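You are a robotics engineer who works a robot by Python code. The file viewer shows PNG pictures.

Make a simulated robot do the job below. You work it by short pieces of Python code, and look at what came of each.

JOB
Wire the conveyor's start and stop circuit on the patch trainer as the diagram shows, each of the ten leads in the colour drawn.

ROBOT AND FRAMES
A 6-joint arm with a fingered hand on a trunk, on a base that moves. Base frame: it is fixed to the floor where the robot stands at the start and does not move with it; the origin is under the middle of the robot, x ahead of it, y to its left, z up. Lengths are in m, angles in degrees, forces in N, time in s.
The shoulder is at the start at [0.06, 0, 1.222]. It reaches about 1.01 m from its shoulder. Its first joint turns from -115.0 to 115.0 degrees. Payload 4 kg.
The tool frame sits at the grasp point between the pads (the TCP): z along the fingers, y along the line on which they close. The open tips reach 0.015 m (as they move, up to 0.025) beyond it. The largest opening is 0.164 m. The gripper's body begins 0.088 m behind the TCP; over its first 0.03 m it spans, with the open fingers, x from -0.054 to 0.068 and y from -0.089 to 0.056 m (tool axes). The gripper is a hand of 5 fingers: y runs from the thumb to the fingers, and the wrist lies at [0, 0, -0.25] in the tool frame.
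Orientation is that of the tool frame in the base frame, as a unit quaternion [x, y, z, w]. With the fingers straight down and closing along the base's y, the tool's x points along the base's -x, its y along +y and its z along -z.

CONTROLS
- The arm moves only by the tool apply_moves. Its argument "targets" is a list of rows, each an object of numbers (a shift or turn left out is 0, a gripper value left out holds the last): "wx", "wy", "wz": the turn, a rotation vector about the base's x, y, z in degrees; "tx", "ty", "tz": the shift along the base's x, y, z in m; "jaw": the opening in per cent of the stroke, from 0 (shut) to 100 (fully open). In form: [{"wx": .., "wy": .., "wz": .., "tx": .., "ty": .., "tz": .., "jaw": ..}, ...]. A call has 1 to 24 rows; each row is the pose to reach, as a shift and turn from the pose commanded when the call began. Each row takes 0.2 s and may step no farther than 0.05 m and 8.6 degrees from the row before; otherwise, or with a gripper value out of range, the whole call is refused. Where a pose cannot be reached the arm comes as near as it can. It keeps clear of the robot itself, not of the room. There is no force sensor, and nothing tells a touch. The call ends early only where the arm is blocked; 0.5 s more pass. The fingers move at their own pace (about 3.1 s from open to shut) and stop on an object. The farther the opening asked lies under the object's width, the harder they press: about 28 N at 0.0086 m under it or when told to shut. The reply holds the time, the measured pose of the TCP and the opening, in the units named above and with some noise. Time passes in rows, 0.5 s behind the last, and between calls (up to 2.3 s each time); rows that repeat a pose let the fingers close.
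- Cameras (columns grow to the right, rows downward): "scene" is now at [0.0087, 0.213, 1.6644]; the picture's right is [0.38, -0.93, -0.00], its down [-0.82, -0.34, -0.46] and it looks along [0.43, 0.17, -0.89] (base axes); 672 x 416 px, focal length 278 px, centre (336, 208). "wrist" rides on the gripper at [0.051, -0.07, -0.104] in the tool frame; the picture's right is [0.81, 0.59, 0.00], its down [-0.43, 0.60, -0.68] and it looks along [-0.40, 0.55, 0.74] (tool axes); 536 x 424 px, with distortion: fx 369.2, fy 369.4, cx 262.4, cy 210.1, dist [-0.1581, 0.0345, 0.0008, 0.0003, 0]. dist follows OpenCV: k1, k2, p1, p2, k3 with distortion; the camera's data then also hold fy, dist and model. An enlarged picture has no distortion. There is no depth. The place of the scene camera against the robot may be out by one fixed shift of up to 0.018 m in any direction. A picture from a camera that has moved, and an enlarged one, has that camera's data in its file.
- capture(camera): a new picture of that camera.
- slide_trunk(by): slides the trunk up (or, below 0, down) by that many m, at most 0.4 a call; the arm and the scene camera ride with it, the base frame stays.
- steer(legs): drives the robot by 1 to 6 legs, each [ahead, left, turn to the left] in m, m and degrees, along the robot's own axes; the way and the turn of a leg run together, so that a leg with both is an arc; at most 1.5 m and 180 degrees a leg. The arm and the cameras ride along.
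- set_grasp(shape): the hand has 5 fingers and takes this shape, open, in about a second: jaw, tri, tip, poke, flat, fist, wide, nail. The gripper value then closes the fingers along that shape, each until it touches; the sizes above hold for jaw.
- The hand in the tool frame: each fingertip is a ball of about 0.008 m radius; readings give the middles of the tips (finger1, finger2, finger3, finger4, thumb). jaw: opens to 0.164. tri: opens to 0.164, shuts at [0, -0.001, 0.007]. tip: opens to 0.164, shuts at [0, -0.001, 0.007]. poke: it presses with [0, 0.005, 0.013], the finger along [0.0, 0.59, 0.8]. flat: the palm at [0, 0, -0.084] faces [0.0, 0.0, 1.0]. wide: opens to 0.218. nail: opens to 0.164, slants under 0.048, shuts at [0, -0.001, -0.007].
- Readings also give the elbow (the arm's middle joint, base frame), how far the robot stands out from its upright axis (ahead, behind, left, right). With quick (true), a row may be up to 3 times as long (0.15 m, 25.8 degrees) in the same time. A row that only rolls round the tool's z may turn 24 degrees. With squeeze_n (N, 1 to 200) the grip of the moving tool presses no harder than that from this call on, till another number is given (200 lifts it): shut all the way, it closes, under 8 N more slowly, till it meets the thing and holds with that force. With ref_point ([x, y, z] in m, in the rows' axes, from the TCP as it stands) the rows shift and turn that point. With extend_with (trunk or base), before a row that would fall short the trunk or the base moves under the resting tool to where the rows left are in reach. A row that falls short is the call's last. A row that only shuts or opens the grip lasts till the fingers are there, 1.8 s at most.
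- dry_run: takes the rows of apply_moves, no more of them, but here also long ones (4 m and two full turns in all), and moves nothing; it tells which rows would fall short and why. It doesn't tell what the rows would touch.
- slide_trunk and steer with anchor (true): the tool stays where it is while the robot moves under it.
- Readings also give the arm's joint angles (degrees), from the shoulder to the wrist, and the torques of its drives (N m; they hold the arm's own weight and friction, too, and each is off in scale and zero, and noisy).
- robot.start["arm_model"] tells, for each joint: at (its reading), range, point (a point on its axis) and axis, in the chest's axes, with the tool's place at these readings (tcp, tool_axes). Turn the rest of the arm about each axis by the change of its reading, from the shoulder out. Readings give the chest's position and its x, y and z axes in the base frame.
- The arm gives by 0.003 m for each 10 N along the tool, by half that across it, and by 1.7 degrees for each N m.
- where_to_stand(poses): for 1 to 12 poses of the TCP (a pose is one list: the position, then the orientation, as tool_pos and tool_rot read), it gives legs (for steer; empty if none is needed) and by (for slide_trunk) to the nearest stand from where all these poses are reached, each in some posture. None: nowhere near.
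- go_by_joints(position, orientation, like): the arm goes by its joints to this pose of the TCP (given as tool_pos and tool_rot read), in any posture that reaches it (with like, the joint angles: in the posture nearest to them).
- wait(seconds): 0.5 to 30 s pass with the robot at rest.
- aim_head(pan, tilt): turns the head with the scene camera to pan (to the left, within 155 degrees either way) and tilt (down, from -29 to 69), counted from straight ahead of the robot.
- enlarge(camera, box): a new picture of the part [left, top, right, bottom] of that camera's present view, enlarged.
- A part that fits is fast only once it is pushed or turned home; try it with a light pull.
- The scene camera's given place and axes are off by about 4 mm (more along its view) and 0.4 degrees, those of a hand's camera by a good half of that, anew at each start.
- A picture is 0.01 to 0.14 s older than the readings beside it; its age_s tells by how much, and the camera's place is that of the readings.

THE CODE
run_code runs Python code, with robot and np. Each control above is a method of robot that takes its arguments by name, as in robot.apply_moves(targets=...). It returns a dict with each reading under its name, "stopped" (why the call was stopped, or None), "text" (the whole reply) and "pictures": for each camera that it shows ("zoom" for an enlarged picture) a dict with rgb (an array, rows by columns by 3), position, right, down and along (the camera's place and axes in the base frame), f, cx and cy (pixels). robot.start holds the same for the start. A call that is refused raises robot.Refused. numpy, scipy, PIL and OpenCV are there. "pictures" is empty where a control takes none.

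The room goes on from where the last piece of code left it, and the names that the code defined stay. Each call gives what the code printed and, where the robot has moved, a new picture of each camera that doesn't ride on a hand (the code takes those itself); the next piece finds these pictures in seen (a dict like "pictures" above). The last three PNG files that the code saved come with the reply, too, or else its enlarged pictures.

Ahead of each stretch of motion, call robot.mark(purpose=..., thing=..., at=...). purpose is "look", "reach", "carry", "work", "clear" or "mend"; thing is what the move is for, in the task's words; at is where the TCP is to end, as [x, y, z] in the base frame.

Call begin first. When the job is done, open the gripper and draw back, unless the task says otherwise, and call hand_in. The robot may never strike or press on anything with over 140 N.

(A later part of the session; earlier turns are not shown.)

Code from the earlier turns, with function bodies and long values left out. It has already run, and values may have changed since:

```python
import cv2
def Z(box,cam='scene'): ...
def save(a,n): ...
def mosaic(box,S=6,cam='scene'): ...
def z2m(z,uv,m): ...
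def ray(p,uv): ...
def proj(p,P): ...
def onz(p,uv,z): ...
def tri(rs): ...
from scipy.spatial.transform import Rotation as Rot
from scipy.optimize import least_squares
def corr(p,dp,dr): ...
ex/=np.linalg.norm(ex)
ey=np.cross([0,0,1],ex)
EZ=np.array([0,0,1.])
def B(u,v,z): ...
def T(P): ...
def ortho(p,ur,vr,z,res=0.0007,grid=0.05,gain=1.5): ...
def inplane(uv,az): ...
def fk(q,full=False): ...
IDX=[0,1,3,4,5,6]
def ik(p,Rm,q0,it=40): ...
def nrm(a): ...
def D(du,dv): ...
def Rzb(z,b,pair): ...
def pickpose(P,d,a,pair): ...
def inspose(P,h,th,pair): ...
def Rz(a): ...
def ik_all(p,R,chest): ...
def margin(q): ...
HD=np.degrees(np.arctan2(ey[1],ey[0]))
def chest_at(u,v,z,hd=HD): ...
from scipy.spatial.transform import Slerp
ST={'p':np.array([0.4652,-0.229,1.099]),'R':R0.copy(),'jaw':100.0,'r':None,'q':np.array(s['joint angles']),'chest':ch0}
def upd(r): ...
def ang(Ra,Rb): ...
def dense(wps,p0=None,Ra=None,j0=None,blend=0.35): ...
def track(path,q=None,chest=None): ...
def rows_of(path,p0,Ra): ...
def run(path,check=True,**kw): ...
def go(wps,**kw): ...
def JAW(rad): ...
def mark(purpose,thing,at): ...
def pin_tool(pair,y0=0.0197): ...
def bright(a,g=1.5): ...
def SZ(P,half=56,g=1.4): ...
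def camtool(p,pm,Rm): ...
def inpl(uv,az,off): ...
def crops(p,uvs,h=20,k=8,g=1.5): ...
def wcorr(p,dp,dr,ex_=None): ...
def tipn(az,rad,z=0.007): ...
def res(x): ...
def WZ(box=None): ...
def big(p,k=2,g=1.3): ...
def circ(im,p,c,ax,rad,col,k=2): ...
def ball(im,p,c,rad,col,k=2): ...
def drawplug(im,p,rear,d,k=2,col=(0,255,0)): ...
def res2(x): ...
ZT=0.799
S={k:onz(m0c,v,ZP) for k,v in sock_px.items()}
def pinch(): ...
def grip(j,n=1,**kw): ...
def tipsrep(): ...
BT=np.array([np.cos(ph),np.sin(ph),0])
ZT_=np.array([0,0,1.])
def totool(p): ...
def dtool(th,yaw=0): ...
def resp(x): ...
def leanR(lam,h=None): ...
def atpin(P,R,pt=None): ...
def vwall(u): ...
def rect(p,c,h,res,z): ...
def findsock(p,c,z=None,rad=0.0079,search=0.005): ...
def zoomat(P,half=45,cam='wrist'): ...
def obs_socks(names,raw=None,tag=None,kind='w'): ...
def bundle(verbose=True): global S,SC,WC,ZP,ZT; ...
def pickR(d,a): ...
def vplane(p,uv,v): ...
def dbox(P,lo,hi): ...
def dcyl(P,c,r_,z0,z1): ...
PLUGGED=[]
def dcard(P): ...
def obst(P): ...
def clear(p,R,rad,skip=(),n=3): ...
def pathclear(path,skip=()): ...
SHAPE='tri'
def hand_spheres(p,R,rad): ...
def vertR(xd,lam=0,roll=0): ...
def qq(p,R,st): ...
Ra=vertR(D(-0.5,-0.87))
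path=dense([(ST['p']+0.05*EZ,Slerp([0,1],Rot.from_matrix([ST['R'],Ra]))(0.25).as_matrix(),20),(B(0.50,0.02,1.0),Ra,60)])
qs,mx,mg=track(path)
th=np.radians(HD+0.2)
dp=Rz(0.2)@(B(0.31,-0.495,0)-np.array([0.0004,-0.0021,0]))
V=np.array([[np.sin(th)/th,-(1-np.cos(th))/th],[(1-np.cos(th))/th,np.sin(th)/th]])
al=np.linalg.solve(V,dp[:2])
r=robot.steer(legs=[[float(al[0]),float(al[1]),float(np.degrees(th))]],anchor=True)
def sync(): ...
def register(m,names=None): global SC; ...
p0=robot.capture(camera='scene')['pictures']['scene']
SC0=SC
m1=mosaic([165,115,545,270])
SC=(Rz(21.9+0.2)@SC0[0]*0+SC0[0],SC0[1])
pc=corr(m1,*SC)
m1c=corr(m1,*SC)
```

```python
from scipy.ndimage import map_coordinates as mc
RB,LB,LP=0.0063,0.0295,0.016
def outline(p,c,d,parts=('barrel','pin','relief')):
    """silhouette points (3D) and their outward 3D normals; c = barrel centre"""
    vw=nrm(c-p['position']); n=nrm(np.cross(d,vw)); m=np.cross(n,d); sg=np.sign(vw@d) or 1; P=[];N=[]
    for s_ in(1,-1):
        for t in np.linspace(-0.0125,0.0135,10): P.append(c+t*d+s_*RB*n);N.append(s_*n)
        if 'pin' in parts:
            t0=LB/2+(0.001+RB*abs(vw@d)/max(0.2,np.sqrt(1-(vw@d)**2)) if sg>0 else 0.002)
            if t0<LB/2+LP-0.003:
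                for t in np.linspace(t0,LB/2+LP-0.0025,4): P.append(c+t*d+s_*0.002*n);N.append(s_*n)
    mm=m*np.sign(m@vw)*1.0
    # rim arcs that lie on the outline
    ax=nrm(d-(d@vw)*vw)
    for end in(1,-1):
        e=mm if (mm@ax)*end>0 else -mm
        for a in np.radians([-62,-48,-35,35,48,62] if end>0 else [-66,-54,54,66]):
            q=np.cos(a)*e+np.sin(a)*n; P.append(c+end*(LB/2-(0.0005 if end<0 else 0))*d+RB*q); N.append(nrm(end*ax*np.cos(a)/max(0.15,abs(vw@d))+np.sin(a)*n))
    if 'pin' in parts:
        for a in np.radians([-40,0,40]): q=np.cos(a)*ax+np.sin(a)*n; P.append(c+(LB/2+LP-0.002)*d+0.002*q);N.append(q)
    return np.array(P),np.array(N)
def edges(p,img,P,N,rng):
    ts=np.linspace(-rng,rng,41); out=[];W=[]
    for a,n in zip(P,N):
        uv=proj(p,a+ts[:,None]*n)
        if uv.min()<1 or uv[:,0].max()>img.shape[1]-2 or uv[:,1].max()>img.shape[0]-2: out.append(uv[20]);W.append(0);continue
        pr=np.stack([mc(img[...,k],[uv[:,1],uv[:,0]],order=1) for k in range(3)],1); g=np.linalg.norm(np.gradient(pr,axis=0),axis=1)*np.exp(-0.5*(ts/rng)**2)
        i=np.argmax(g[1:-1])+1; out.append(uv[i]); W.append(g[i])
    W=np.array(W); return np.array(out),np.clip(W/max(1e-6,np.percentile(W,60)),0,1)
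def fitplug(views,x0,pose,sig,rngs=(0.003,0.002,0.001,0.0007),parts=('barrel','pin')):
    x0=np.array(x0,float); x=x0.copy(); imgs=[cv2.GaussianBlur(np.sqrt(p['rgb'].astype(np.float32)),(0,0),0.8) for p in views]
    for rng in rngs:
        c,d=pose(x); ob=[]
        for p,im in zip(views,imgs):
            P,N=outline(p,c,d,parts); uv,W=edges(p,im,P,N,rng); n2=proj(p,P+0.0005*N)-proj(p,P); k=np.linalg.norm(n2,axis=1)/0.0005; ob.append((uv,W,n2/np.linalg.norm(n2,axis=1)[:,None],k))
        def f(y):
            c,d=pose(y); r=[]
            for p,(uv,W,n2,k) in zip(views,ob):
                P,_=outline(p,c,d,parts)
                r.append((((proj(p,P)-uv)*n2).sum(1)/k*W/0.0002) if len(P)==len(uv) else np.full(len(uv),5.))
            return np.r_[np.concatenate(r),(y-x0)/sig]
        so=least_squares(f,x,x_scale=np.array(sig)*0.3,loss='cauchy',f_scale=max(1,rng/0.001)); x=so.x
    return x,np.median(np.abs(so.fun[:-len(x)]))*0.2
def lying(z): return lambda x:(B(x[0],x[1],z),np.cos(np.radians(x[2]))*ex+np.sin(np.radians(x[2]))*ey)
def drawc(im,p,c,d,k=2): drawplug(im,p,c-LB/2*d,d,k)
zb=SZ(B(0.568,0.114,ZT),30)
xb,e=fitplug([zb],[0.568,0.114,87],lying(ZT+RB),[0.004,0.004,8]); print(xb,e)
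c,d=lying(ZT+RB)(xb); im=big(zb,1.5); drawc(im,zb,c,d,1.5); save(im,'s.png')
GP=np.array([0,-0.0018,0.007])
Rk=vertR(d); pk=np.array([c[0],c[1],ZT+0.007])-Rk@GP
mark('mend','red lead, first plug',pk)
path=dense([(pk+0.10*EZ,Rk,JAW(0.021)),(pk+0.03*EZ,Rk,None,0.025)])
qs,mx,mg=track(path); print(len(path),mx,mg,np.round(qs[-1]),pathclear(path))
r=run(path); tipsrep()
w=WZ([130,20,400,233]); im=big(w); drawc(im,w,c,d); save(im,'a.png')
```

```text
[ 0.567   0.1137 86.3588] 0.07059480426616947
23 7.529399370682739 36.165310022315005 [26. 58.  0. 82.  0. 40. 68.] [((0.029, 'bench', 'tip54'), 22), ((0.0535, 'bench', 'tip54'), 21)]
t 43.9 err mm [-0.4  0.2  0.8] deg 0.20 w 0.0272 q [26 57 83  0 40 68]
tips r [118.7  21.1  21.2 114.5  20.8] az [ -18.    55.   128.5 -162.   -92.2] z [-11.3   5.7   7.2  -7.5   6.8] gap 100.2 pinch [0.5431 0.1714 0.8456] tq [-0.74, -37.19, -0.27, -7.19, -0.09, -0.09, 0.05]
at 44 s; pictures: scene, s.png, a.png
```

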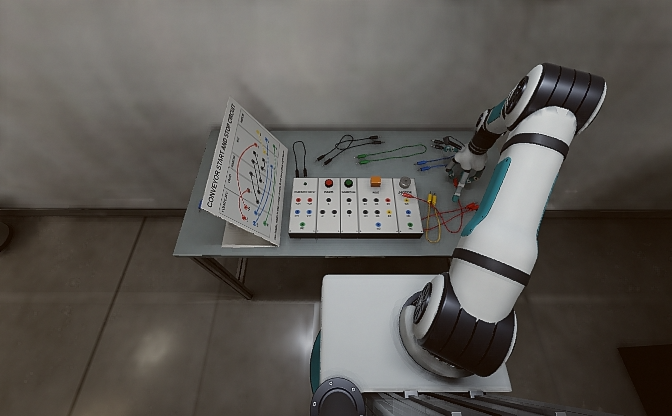

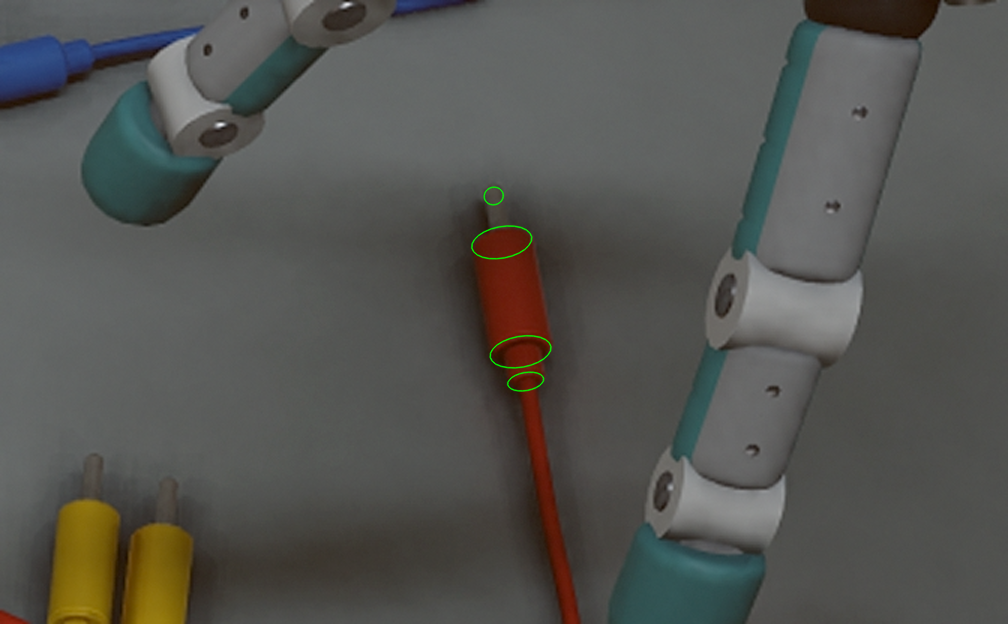

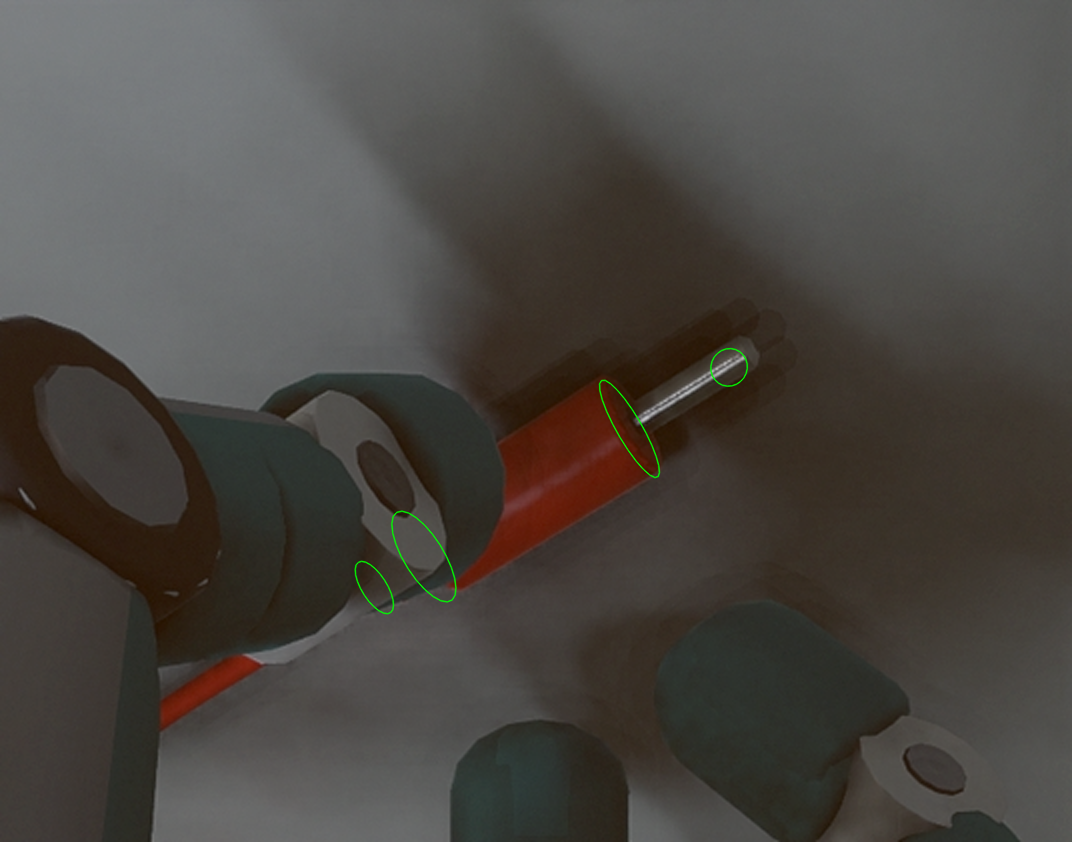

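```python
LP=0.0175
def drawplug(im,p,rear,d,k=2,col=(0,255,0)):
    circ(im,p,rear,d,RB,col,k); circ(im,p,rear+LB*d,d,RB,col,k); circ(im,p,rear-0.008*d,d,0.0037,col,k); ball(im,p,rear+(LB+LP-0.002)*d,0.002,col,k)
def tipsrep():
    t=ST['tips']; print('tips r',np.round(1000*np.hypot(t[:,0],t[:,1]),1),'az',np.round(np.degrees(np.arctan2(t[:,1],t[:,0])),1),'z',np.round(1000*t[:,2],1),'tcp',T(ST['pm']),'tq',ST['r']['joint torques'][:4])
r=go([(pk-0.0005*EZ,Rk,None,0.012)]); tipsrep()
r=run([(ST['p'].copy(),Rk,0)]*2,squeeze_n=7); tipsrep()
w=WZ([130,60,400,273]); im1=big(w,1)
r=go([(ST['p']+0.03*EZ,Rk,0,0.008)]); tipsrep()
w=WZ([130,60,400,273]); im2=big(w,1); save(np.hstack([im1,im2]),'a.png')
z=SZ(ST['pm'],40); save(big(z,1.5,1.5),'s.png')
```

```text
t 44.9 err mm [0.4 0.4 3.1] deg 0.20 w 0.0275 q [26 61 81  0 38 68]
tips r [118.7  21.1  19.9 114.5  20.8] az [ -18.    55.   125.6 -162.   -92.2] z [-11.3   5.7   6.3  -7.5   6.8] tcp [0.5692 0.1139 0.8151] tq [-0.56, -32.47, -0.21, -6.65]
t 45.8 err mm [0.3 0.3 3.5] deg 0.35 w 0.0127 q [26 61 81  0 38 68]
tips r [118.7  14.5  13.6 114.5  13.8] az [ -18.    58.5  125.4 -162.   -87.9] z [-11.3   7.6   7.1  -7.5   7.3] tcp [0.5691 0.1139 0.8155] tq [-0.88, -31.99, -0.37, -5.41]
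t 47.1 err mm [-0.6  1.   1.2] deg 0.20 w 0.0126 q [26 57 83  0 40 68]
tips r [98.1 14.  13.3 94.2 13. ] az [ -18.4   53.7  123.3 -162.6  -86.9] z [2.3 5.7 5.7 5.3 5.5] tcp [0.5683 0.1145 0.8432] tq [-0.8, -35.66, -0.19, -8.13]
at 47 s; pictures: scene, a.png, s.png
```

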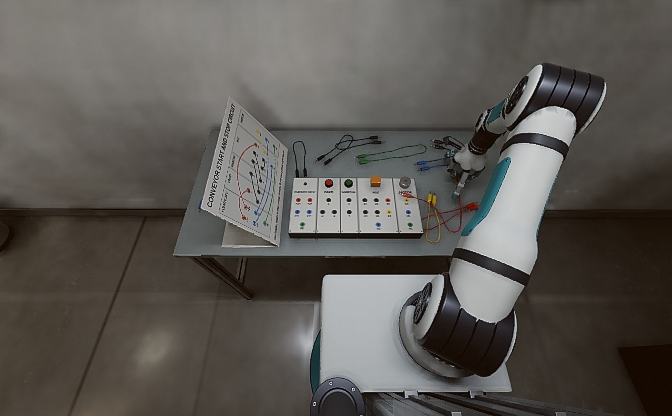

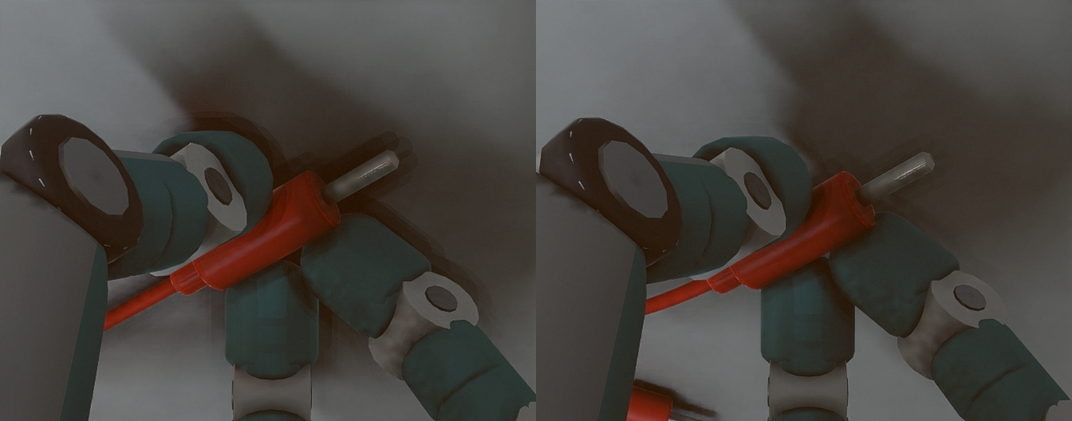

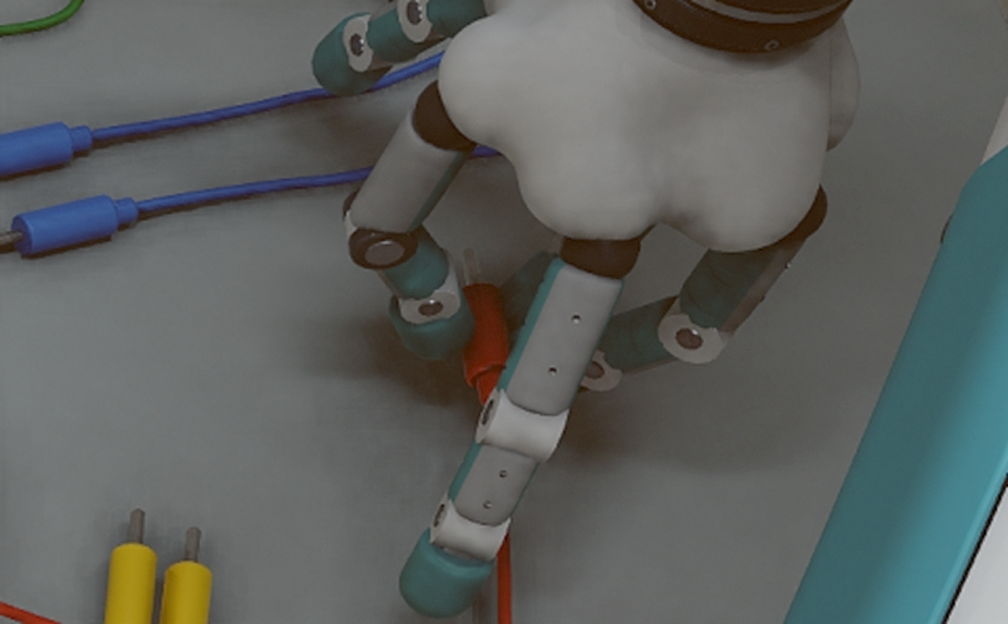

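```python
for i in range(2):
    r=robot.wait(seconds=0.7); upd(r); tipsrep(); print(r['clock'],r['gripper_width'])
w=WZ([130,60,400,273]); save(big(w),'a.png')
```

```text
tips r [94.  14.  13.3 94.  13. ] az [ -17.7   53.7  123.3 -162.1  -86.9] z [3.9 5.7 5.7 5.9 5.5] tcp [0.5685 0.1143 0.8432] tq [-0.64, -36.62, -0.15, -7.75]
47.9 0.0123
tips r [93.6 13.1 12.8 94.  13. ] az [ -18.    50.   128.7 -162.1  -86.9] z [4.5 5.7 5.8 5.9 5.5] tcp [0.5686 0.1144 0.8431] tq [-0.73, -36.51, -0.15, -7.79]
48.6 0.0124
at 49 s; pictures: scene, a.png
```

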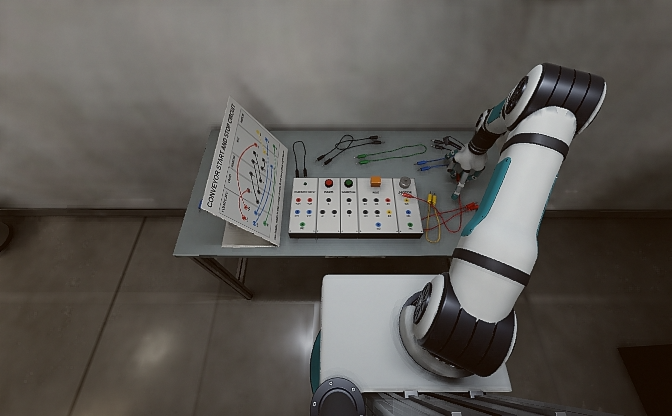

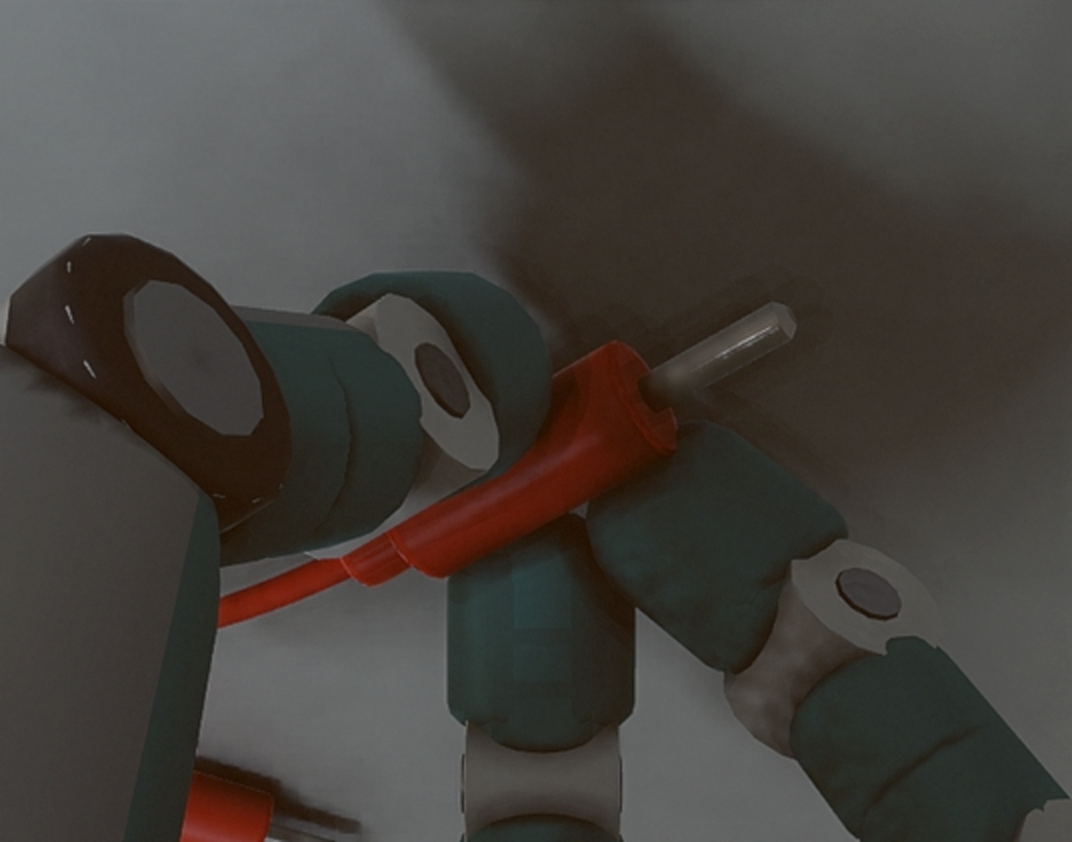

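```python
IDLE=[(0.044,-0.085,0.011),(0.073,-0.044,0.012),(0.087,-0.013,0.010),(0.094,0.005,0.009)]
PARK=[(0.044,-0.085,0.011),(0.081,-0.054,0.012),(0.103,-0.027,0.010),(0.117,-0.009,0.009)]
HOLD=True
def hand_spheres(p,R,rad):
    o=[]
    for az in(-18,54,126,198,270):
        if SHAPE!='jaw' and az in(-18,198): pts=IDLE if HOLD else PARK
        else: pts=[(0.044,-0.085,0.011),(0.058,-0.041,0.012),(rad+(0.011 if az==270 else 0.017),-0.011,0.010),(rad,0.007,0.008)]
        for a,b in zip(pts[:-1],pts[1:]):
            for t in(0,0.33,0.67): c=np.array(a)*(1-t)+np.array(b)*t; o.append((tipn(az,c[0],c[1]),c[2],'f%d'%az))
        o.append((tipn(az,pts[-1][0],pts[-1][1]),pts[-1][2],'tip%d'%az)); o.append((tipn(az,0.036,-0.105),0.022,'palm'))
    for z_ in(-0.13,-0.17,-0.21,-0.25): o.append((np.array([0,0,z_]),0.045,'wrist'))
    o.append((0.088*BT-0.112*ZT_,0.019,'cam')); o.append((0.075*BT-0.14*ZT_,0.018,'cam'))
    return np.array([T(p+R@c) for c,_,_ in o]),np.array([r_ for _,r_,_ in o]),[n for _,_,n in o]
def inhand(x):
    ph,yw=np.radians(x[3:5]); return np.array(x[:3]),np.array([np.cos(ph)*np.cos(yw),np.sin(yw),np.sin(ph)*np.cos(yw)])
wt_=totool(w)
xh,e=fitplug([wt_],[0,-0.002,0.007,0,0],inhand,[0.003,0.0015,0.003,8,5]); print(xh,e)
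im=big(w); drawc(im,wt_,*inhand(xh)); save(im,'a.png')
mark('carry','red lead, first plug',S['+24L']+0.022*EZ)
Rv=vertR(ey)
path=dense([(B(0.52,0.235,0.86),Rv,0,0.03),(B(0.47,0.05,0.98),Rv,0,0.035),(B(0.2,-0.08,0.98),Rv,0,0.035),(B(0.02,-0.16,0.94),vertR(ey,15),0,0.03)])
qs,mx,mg=track(path); print(len(path),mx,mg,np.round(qs[-1]),pathclear(path))
r=run(path,squeeze_n=12); tipsrep()
w=WZ([130,60,400,273]); save(big(w),'b.png')
```

```text
[-0.0011 -0.0021  0.01   -8.5773 -4.6871] 0.03540240790915377
27 8.631055316671322 14.053303039713995 [-40.  29.   0. 121.  14.  43. 119.] [((0.0325, 'bench', 'tip54'), 0), ((0.0364, 'bench', 'tip54'), 1)]
t 55.5 err mm [ 1.9 -0.4  1.3] deg 0.19 w 0.0128 q [-40  29 121  14  43 118]
tips r [93.6 11.6 12.8 94.  13. ] az [ -18.    55.5  128.7 -162.1  -86.9] z [4.5 6.6 5.8 5.9 5.5] tcp [ 0.0219 -0.1604  0.9413] tq [-0.54, -25.51, -0.1, -5.82]
at 56 s; pictures: scene, a.png, b.png
```

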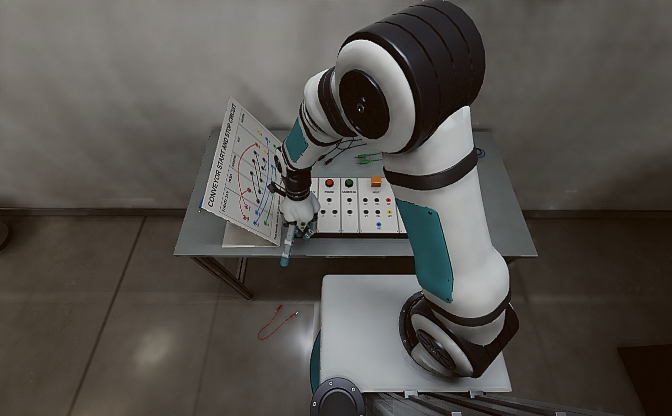

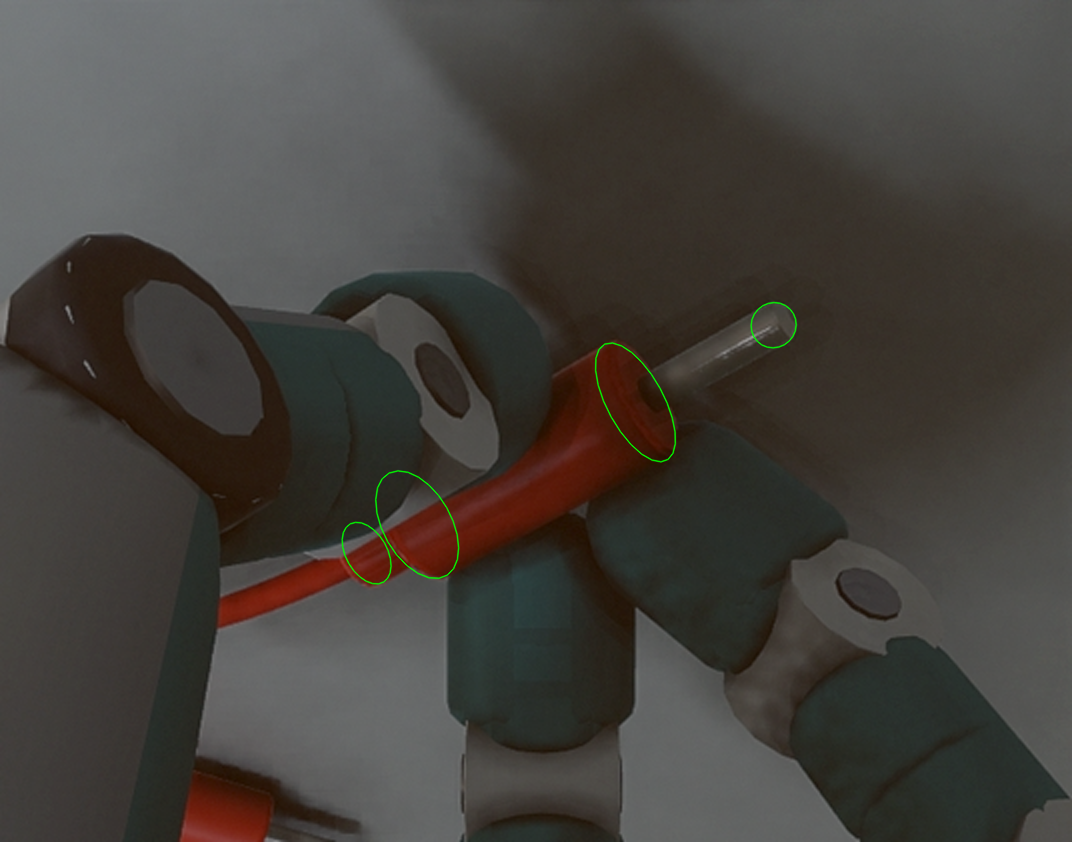

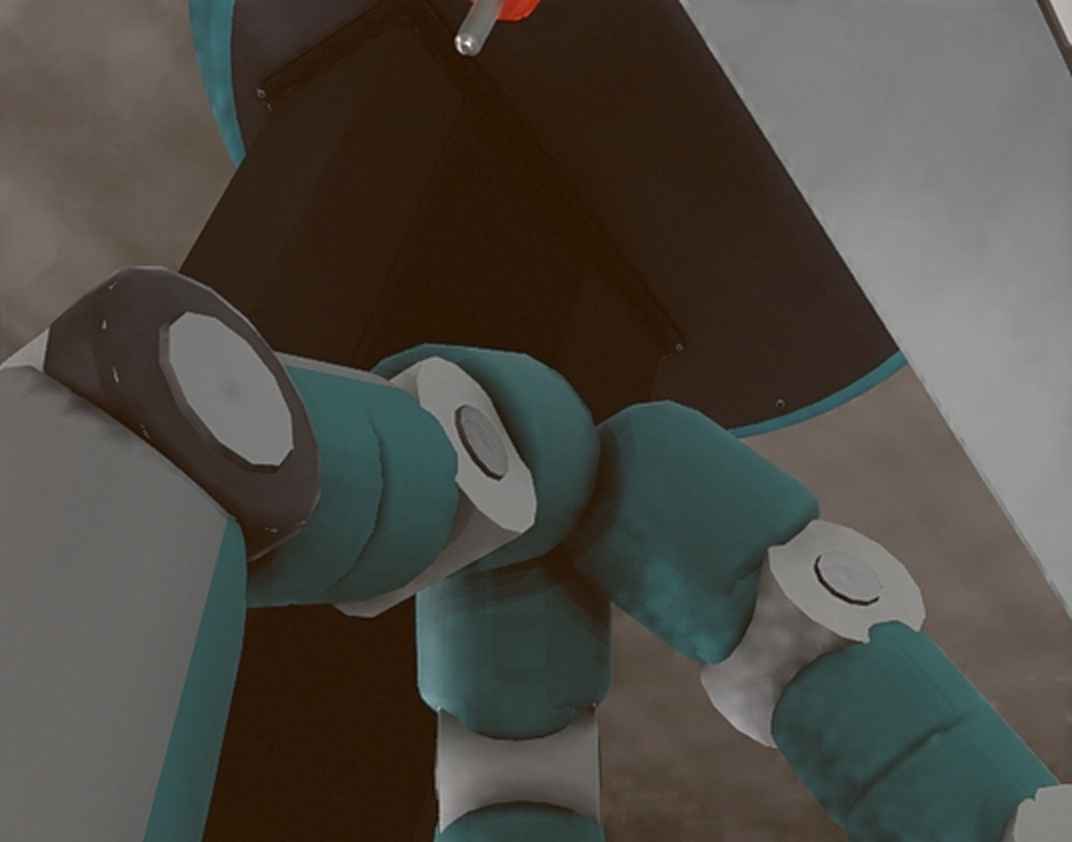

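```python
ZT=0.800; ZP=0.8445
z=corr(Z([240,290,320,350]),*SC)
for uv in((280,307),(297,313),(262,338)):
    print(T(onz(corr(seen['scene'],*SC),uv,0.006)))
save(ortho(z,(-0.32,0.02),(-0.36,-0.04),0.0063,res=0.0004,grid=0.02),'a.png')
print(T(z['position']))
```

```text
[-0.2001 -0.2003  0.006 ]
[-0.1006 -0.232   0.006 ]
[-0.2804 -0.3619  0.006 ]
[ 0.119  -0.4962  1.667 ]
at 57 s; pictures: a.png
```

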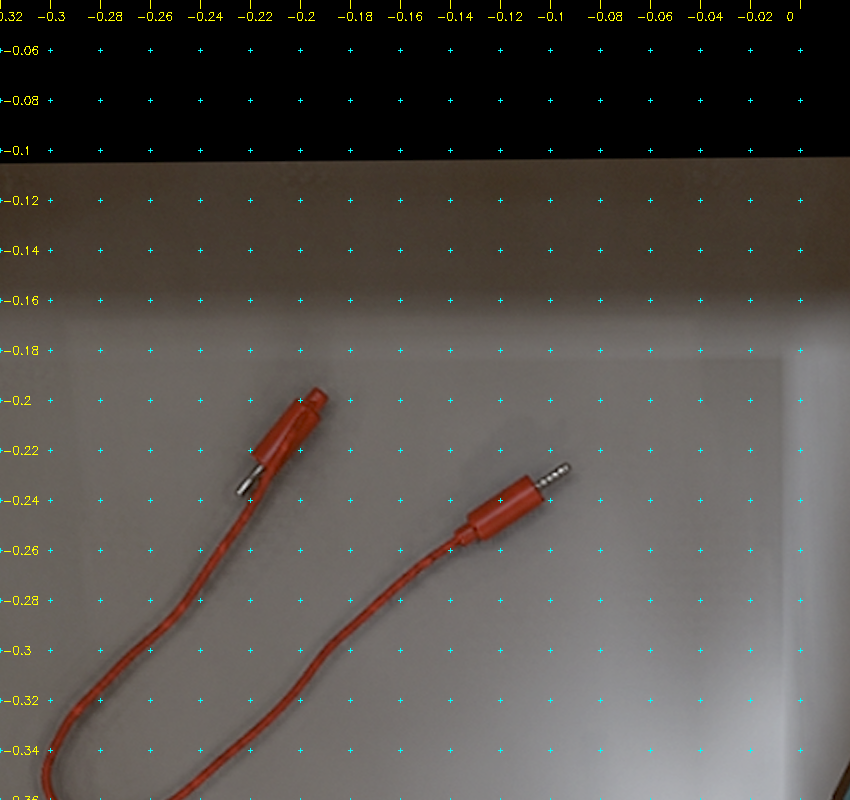

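```python
z=corr(Z([262,298,308,326]),*SC); save(big(z,1.6,1.5),'a.png')
xb,e=fitplug([z],[-0.118,-0.243,33],lying(RB),[0.004,0.004,8]); print(xb,e)
cF,dF=lying(RB)(xb)
for zc in(0.48,0.55,0.62):
    st=(np.array([*ST['chest'][0][:2],zc]),ST['chest'][1])
    for sg in(1,-1):
        R=vertR(sg*dF); p=np.array([cF[0],cF[1],0.004]); so=ik_all(p,R,st)
        if so:
            pts=fk(so[0],True)[2]; print(zc,sg,np.round(so[0][IDX]),'elbow',T(st[0]+st[1]@pts[3]))
print(ST['r']['trunk travel left (down, up)'],ST['r']['stands out'])
```

```text
[-0.1175 -0.2434 32.2143] 0.07446723215613167
0.48 1 [ -65.   58.  107.   -0.   15. -147.] elbow [ 0.0123 -0.303   0.6341]
0.48 -1 [-65.  58. 107.   0.  15.  33.] elbow [ 0.0123 -0.303   0.6341]
0.55 1 [ -65.   69.  100.   -0.   12. -147.] elbow [-0.0086 -0.2934  0.6419]
0.55 -1 [-65.  69. 100.   0.  12.  33.] elbow [-0.0086 -0.2934  0.6419]
0.62 1 [ -65.   80.   90.   -0.   10. -147.] elbow [-0.0188 -0.2887  0.6452]
0.62 -1 [-65.  80.  90.   0.  10.  33.] elbow [-0.0188 -0.2887  0.6452]
[-0.75, 0.24] [0.463, 0.347, 0.38, 0.308]
at 57 s; pictures: a.png
```

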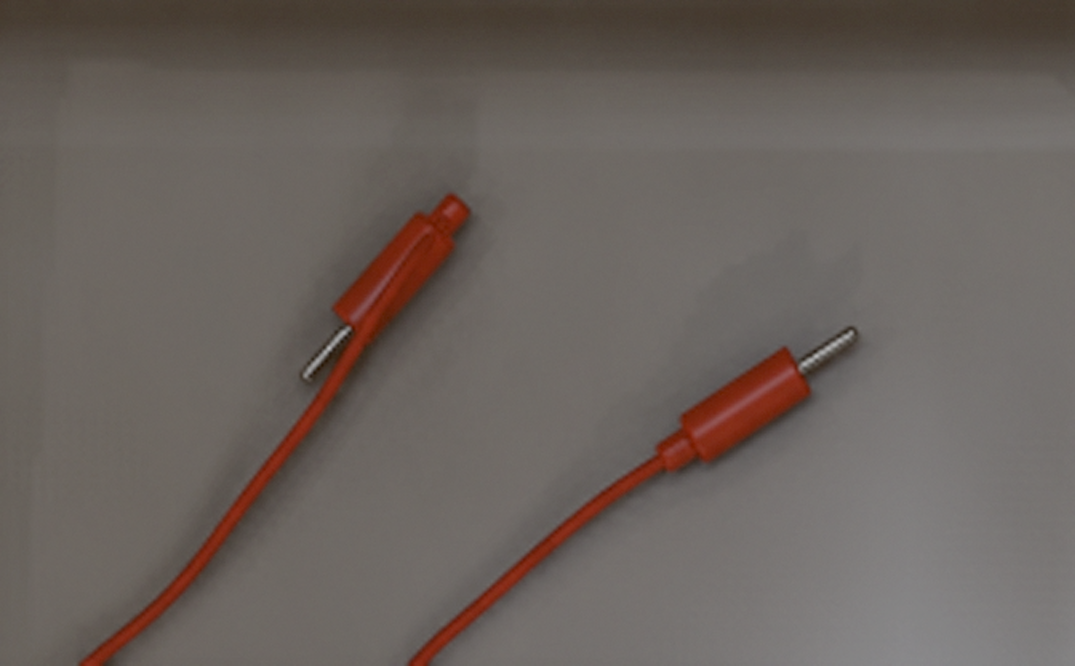

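```python
HOLD=False
RF_=vertR(dF); pF=np.array([cF[0],cF[1],0.004])
mark('mend','red lead on the floor',pF)
upd(robot.set_grasp(shape='nail')); ST['jaw']=100; SHAPE='nail'
def yawpath(xa,xb,sgn):
    a0=np.degrees(np.arctan2(xa[1],xa[0])); a1=np.degrees(np.arctan2(xb[1],xb[0])); da=(a1-a0)%360
    return a0,(da if sgn>0 else da-360)
a0,da=yawpath(ST['R'][:,0],dF,+1); print(a0,da)
def XA(a): return np.array([np.cos(np.radians(a)),np.sin(np.radians(a)),0])
pA=B(-0.11,-0.37,0.96); p0=ST['p'].copy()
path=dense([(p0+(pA-p0)*0.55+0.02*EZ,vertR(XA(a0+da*0.25)),60),(p0+(pA-p0)*0.85,vertR(XA(a0+da*0.6)),30),(pA,RF_,0.026/0.164*100)])
qs,mx,mg=track(path); print(len(path),mx,mg,np.round(qs[-1]),pathclear(path))
```

```text
21.57452612932157 302.2143040014138
39 7.484961213678304 16.599159806058452 [ -81.   22.    0.  125.   -0.   32. -131.] [((0.0298, 'card', 'tip-18'), 4), ((0.0319, 'card', 'tip-18'), 5)]
at 58 s; pictures: scene
```

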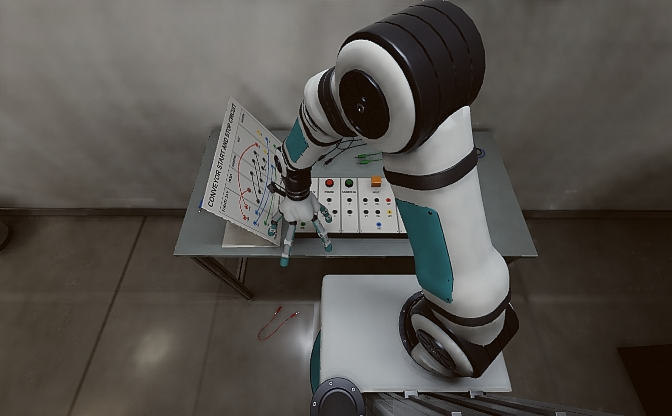

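```python
path=path[1::2]+([path[-1]] if len(path)%2 else [])
r=run(path,quick=True); tipsrep()
for by in(-0.32,-0.30):
    r=robot.slide_trunk(by=by); upd(r); print(r['stopped'],T(ST['pm']),r['chest position'])
sync(); tipsrep()
w=WZ(); save(big(w),'a.png')
z=SZ(ST['pm']+0.03*EZ,45); save(big(z,1.6,1.5),'s.png')
```

```text
t 62.9 err mm [ 1.   0.2 -0.4] deg 0.39 w 0.0255 q [ -81   22  126    0   32 -131]
tips r [118.9  21.4  20.9 119.2  21.8] az [ -18.    53.9  125.7 -161.8  -91.3] z [-10.5  -7.4  -7.1 -11.3  -7.6] tcp [-0.109  -0.3698  0.9596] tq [-0.49, -22.94, -0.26, -6.48]
None [-0.1078 -0.3688  0.642 ] [0.2017, 0.006, 0.9015]
None [-0.1095 -0.3697  0.3398] [0.2021, 0.0062, 0.6041]
tips r [118.9  21.4  20.9 119.2  21.8] az [ -18.    53.9  125.7 -161.8  -91.3] z [-10.5  -7.4  -7.1 -11.3  -7.6] tcp [-0.1095 -0.3697  0.3398] tq [-0.75, -22.47, -0.19, -6.7]
at 72 s; pictures: scene, a.png, s.png
```

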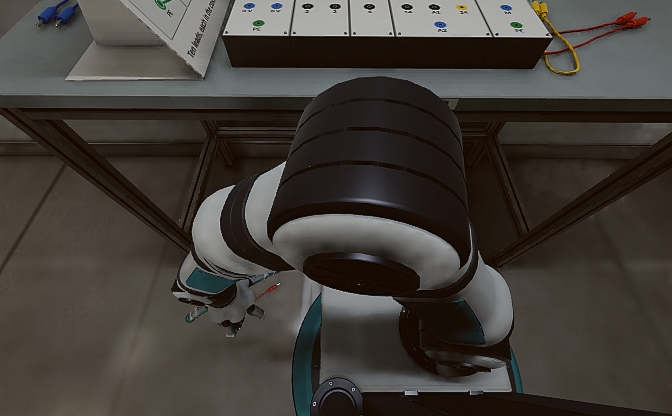

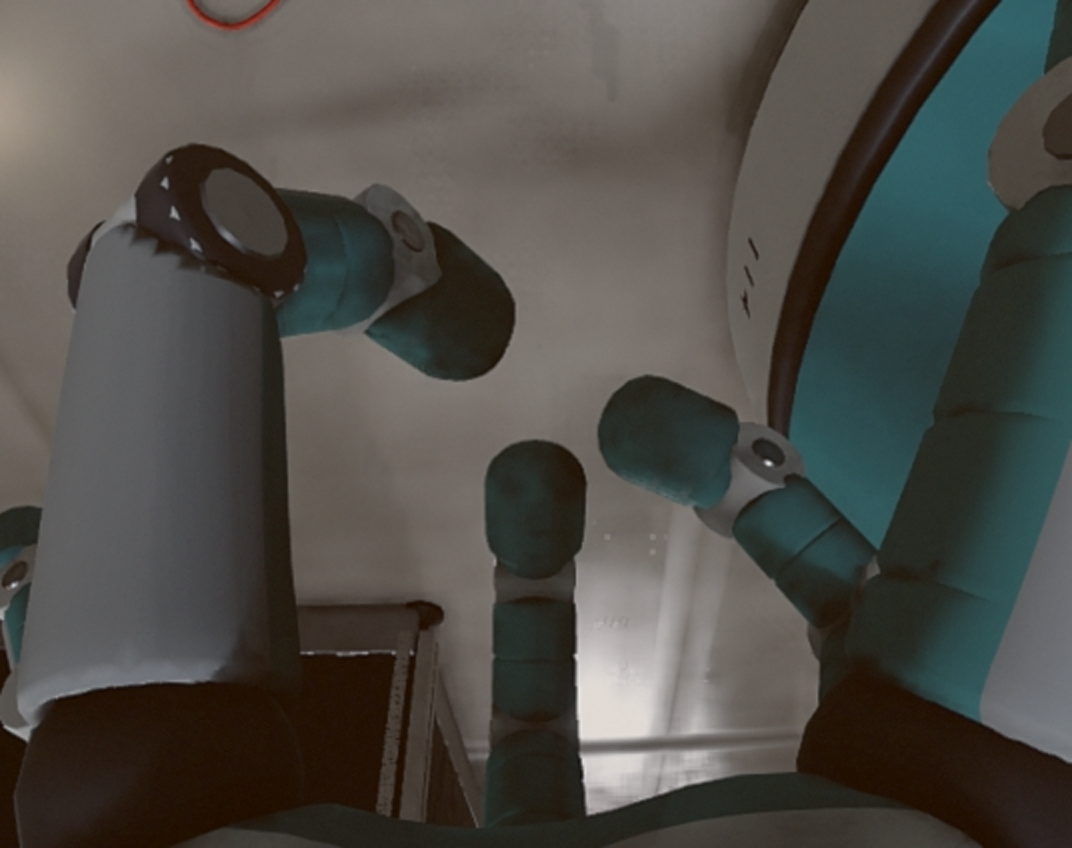

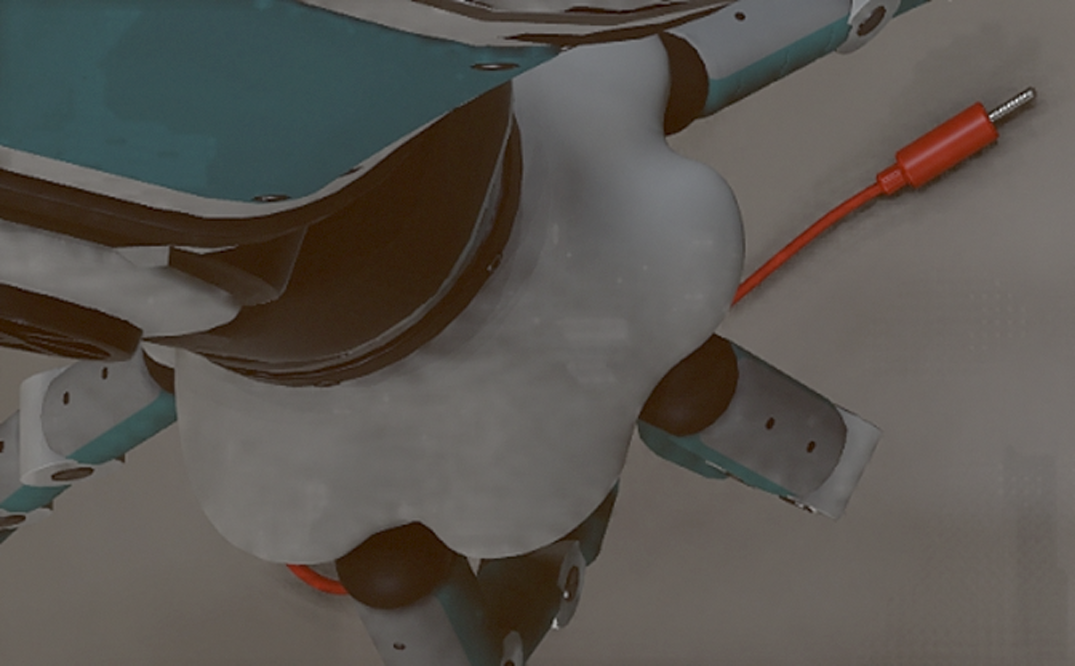

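```python
xb,e=fitplug([z],xb,lying(RB),[0.004,0.004,8]); print(xb,e); cF,dF=lying(RB)(xb); RF_=vertR(dF)
GN=np.array([0,-0.002,-0.007])
pF=np.array([cF[0],cF[1],0.008])-RF_@GN
path=dense([(B(-0.115,-0.35,0.14),RF_,None),(pF+0.06*EZ,RF_,None,0.035),(pF+0.025*EZ,RF_,None,0.02)])
qs,mx,mg=track(path); print(len(path),mx,mg,np.round(qs[-1]))
print(np.array([T(ST['chest'][0]+ST['chest'][1]@fk(q,True)[2][3]) for q in qs])[::2])
r=run(path); tipsrep()
w=WZ([130,60,400,273]); x2,e=fitplug([w],xb,lying(RB),[0.004,0.004,8]); print(x2,e)
im=big(w); drawc(im,w,*lying(RB)(x2)); save(im,'a.png')
z=SZ(ST['pm']+0.03*EZ,30); save(big(z,1.6,1.5),'s.png')
```

```text
[-0.1157 -0.2439 33.8476] 0.060801400007309464
11 6.056059805254613 22.45436256337436 [ -65.   74.    0.   96.    0.   10. -149.]
[[ 0.1041 -0.4035  0.8951]
 [ 0.05   -0.3898  0.8467]
 [ 0.0097 -0.3724  0.7903]
 [-0.0058 -0.3387  0.7443]
 [-0.0072 -0.3007  0.7032]
 [-0.0129 -0.2925  0.6663]]
t 75.0 err mm [ 1.7 -1.4 -0.8] deg 0.57 w 0.0256 q [ -66   73   96    0   10 -149]
tips r [118.9  21.4  20.9 119.2  21.8] az [ -18.    53.9  125.7 -161.8  -91.3] z [-10.5  -7.4  -7.1 -11.3  -7.6] tcp [-0.1129 -0.247   0.0252] tq [-0.84, -32.51, -0.28, -2.96]
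[-0.1171 -0.2408 33.6972] 0.03613617275160366
at 75 s; pictures: scene, a.png, s.png
```

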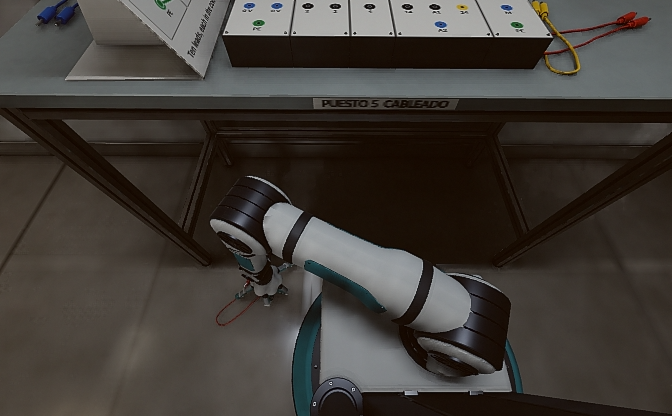

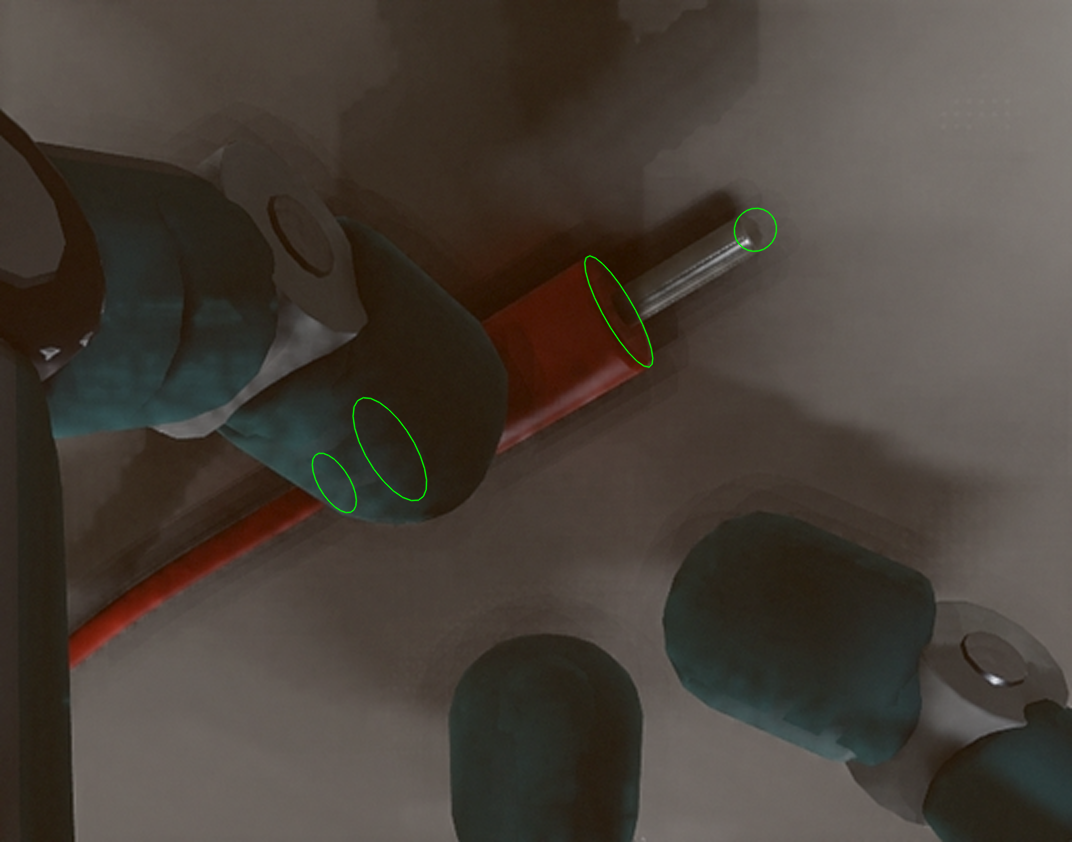

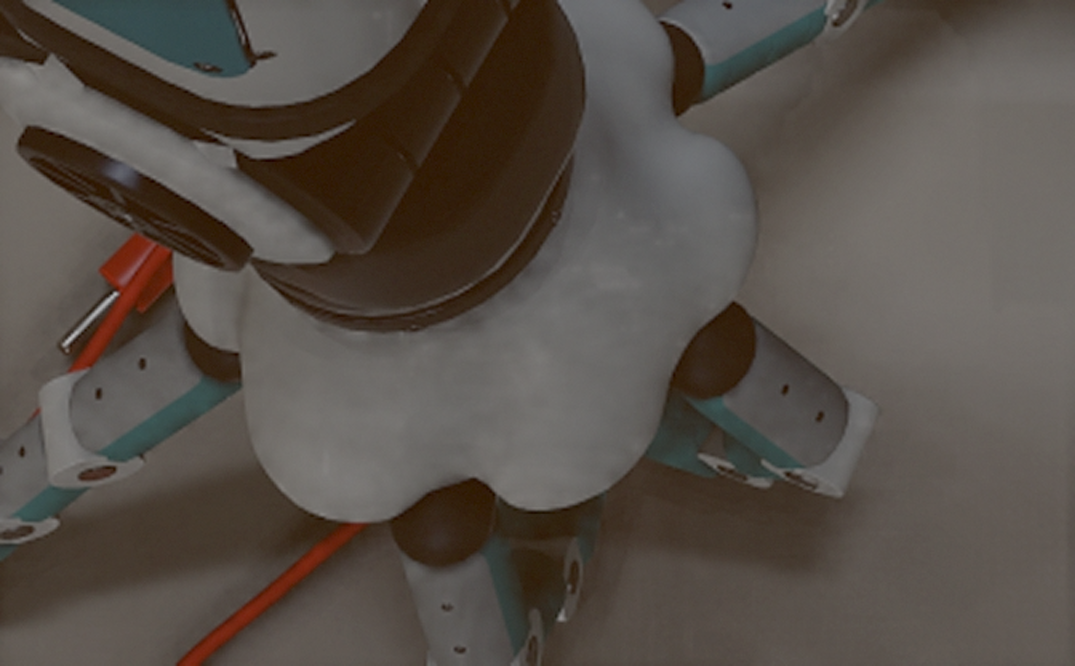

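```python
LP=0.016; LB=0.030
cF,dF=lying(RB)(x2)
err=ST['pm']-ST['p']
pF=np.array([cF[0],cF[1],0.0075])-RF_@GN-err
r=go([(pF,RF_,None,0.01)]); tipsrep()
w=WZ([130,60,400,273]); im0=big(w,1)
r=run([(ST['p'].copy(),RF_,0)],squeeze_n=5); tipsrep()
w=WZ([130,60,400,273]); im1=big(w,1)
r=go([(ST['p']+0.032*EZ,RF_,0,0.008)]); tipsrep()
w=WZ([130,60,400,273]); save(np.hstack([im0,im1]),'a.png')
wt_=totool(w); xh,e=fitplug([wt_],[0,-0.002,-0.007,0,0],inhand,[0.003,0.0015,0.003,8,5]); print(xh,e)
im=big(w); drawc(im,wt_,*inhand(xh)); save(im,'b.png')
```

```text
t 76.0 err mm [ 1.4 -0.4  1.7] deg 0.46 w 0.0256 q [ -65   77   92    0   11 -149]
tips r [118.9  21.4  20.9 119.2  21.8] az [ -18.    53.9  125.7 -161.8  -91.3] z [-10.5  -7.4  -7.1 -11.3  -7.6] tcp [-0.1163 -0.2414  0.003 ] tq [-1.16, -34.24, -0.37, -1.94]
t 77.5 err mm [ 1.2 -0.4  2.2] deg 0.44 w 0.0107 q [ -65   77   92    0   11 -149]
tips r [109.5  12.9  13.2 109.2  12.9] az [ -17.9   54.5  123.  -162.   -85.1] z [-3.5 -6.6 -7.2 -3.3 -7.9] tcp [-0.1165 -0.2414  0.0035] tq [-0.64, -32.76, -0.19, -2.16]
t 78.8 err mm [0.7 0.3 0.1] deg 0.46 w 0.0105 q [ -65   72   96    0   12 -149]
tips r [99.1 12.9 13.2 98.9 12.9] az [ -18.4   54.5  123.  -162.   -85.1] z [ 3.1 -6.6 -7.2  2.5 -7.9] tcp [-0.1169 -0.2407  0.0334] tq [-0.65, -32.47, 0.09, -2.98]
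[-0.0008 -0.001  -0.0042  9.4118  5.2626] 0.09151920572471535
at 79 s; pictures: scene, a.png, b.png
```

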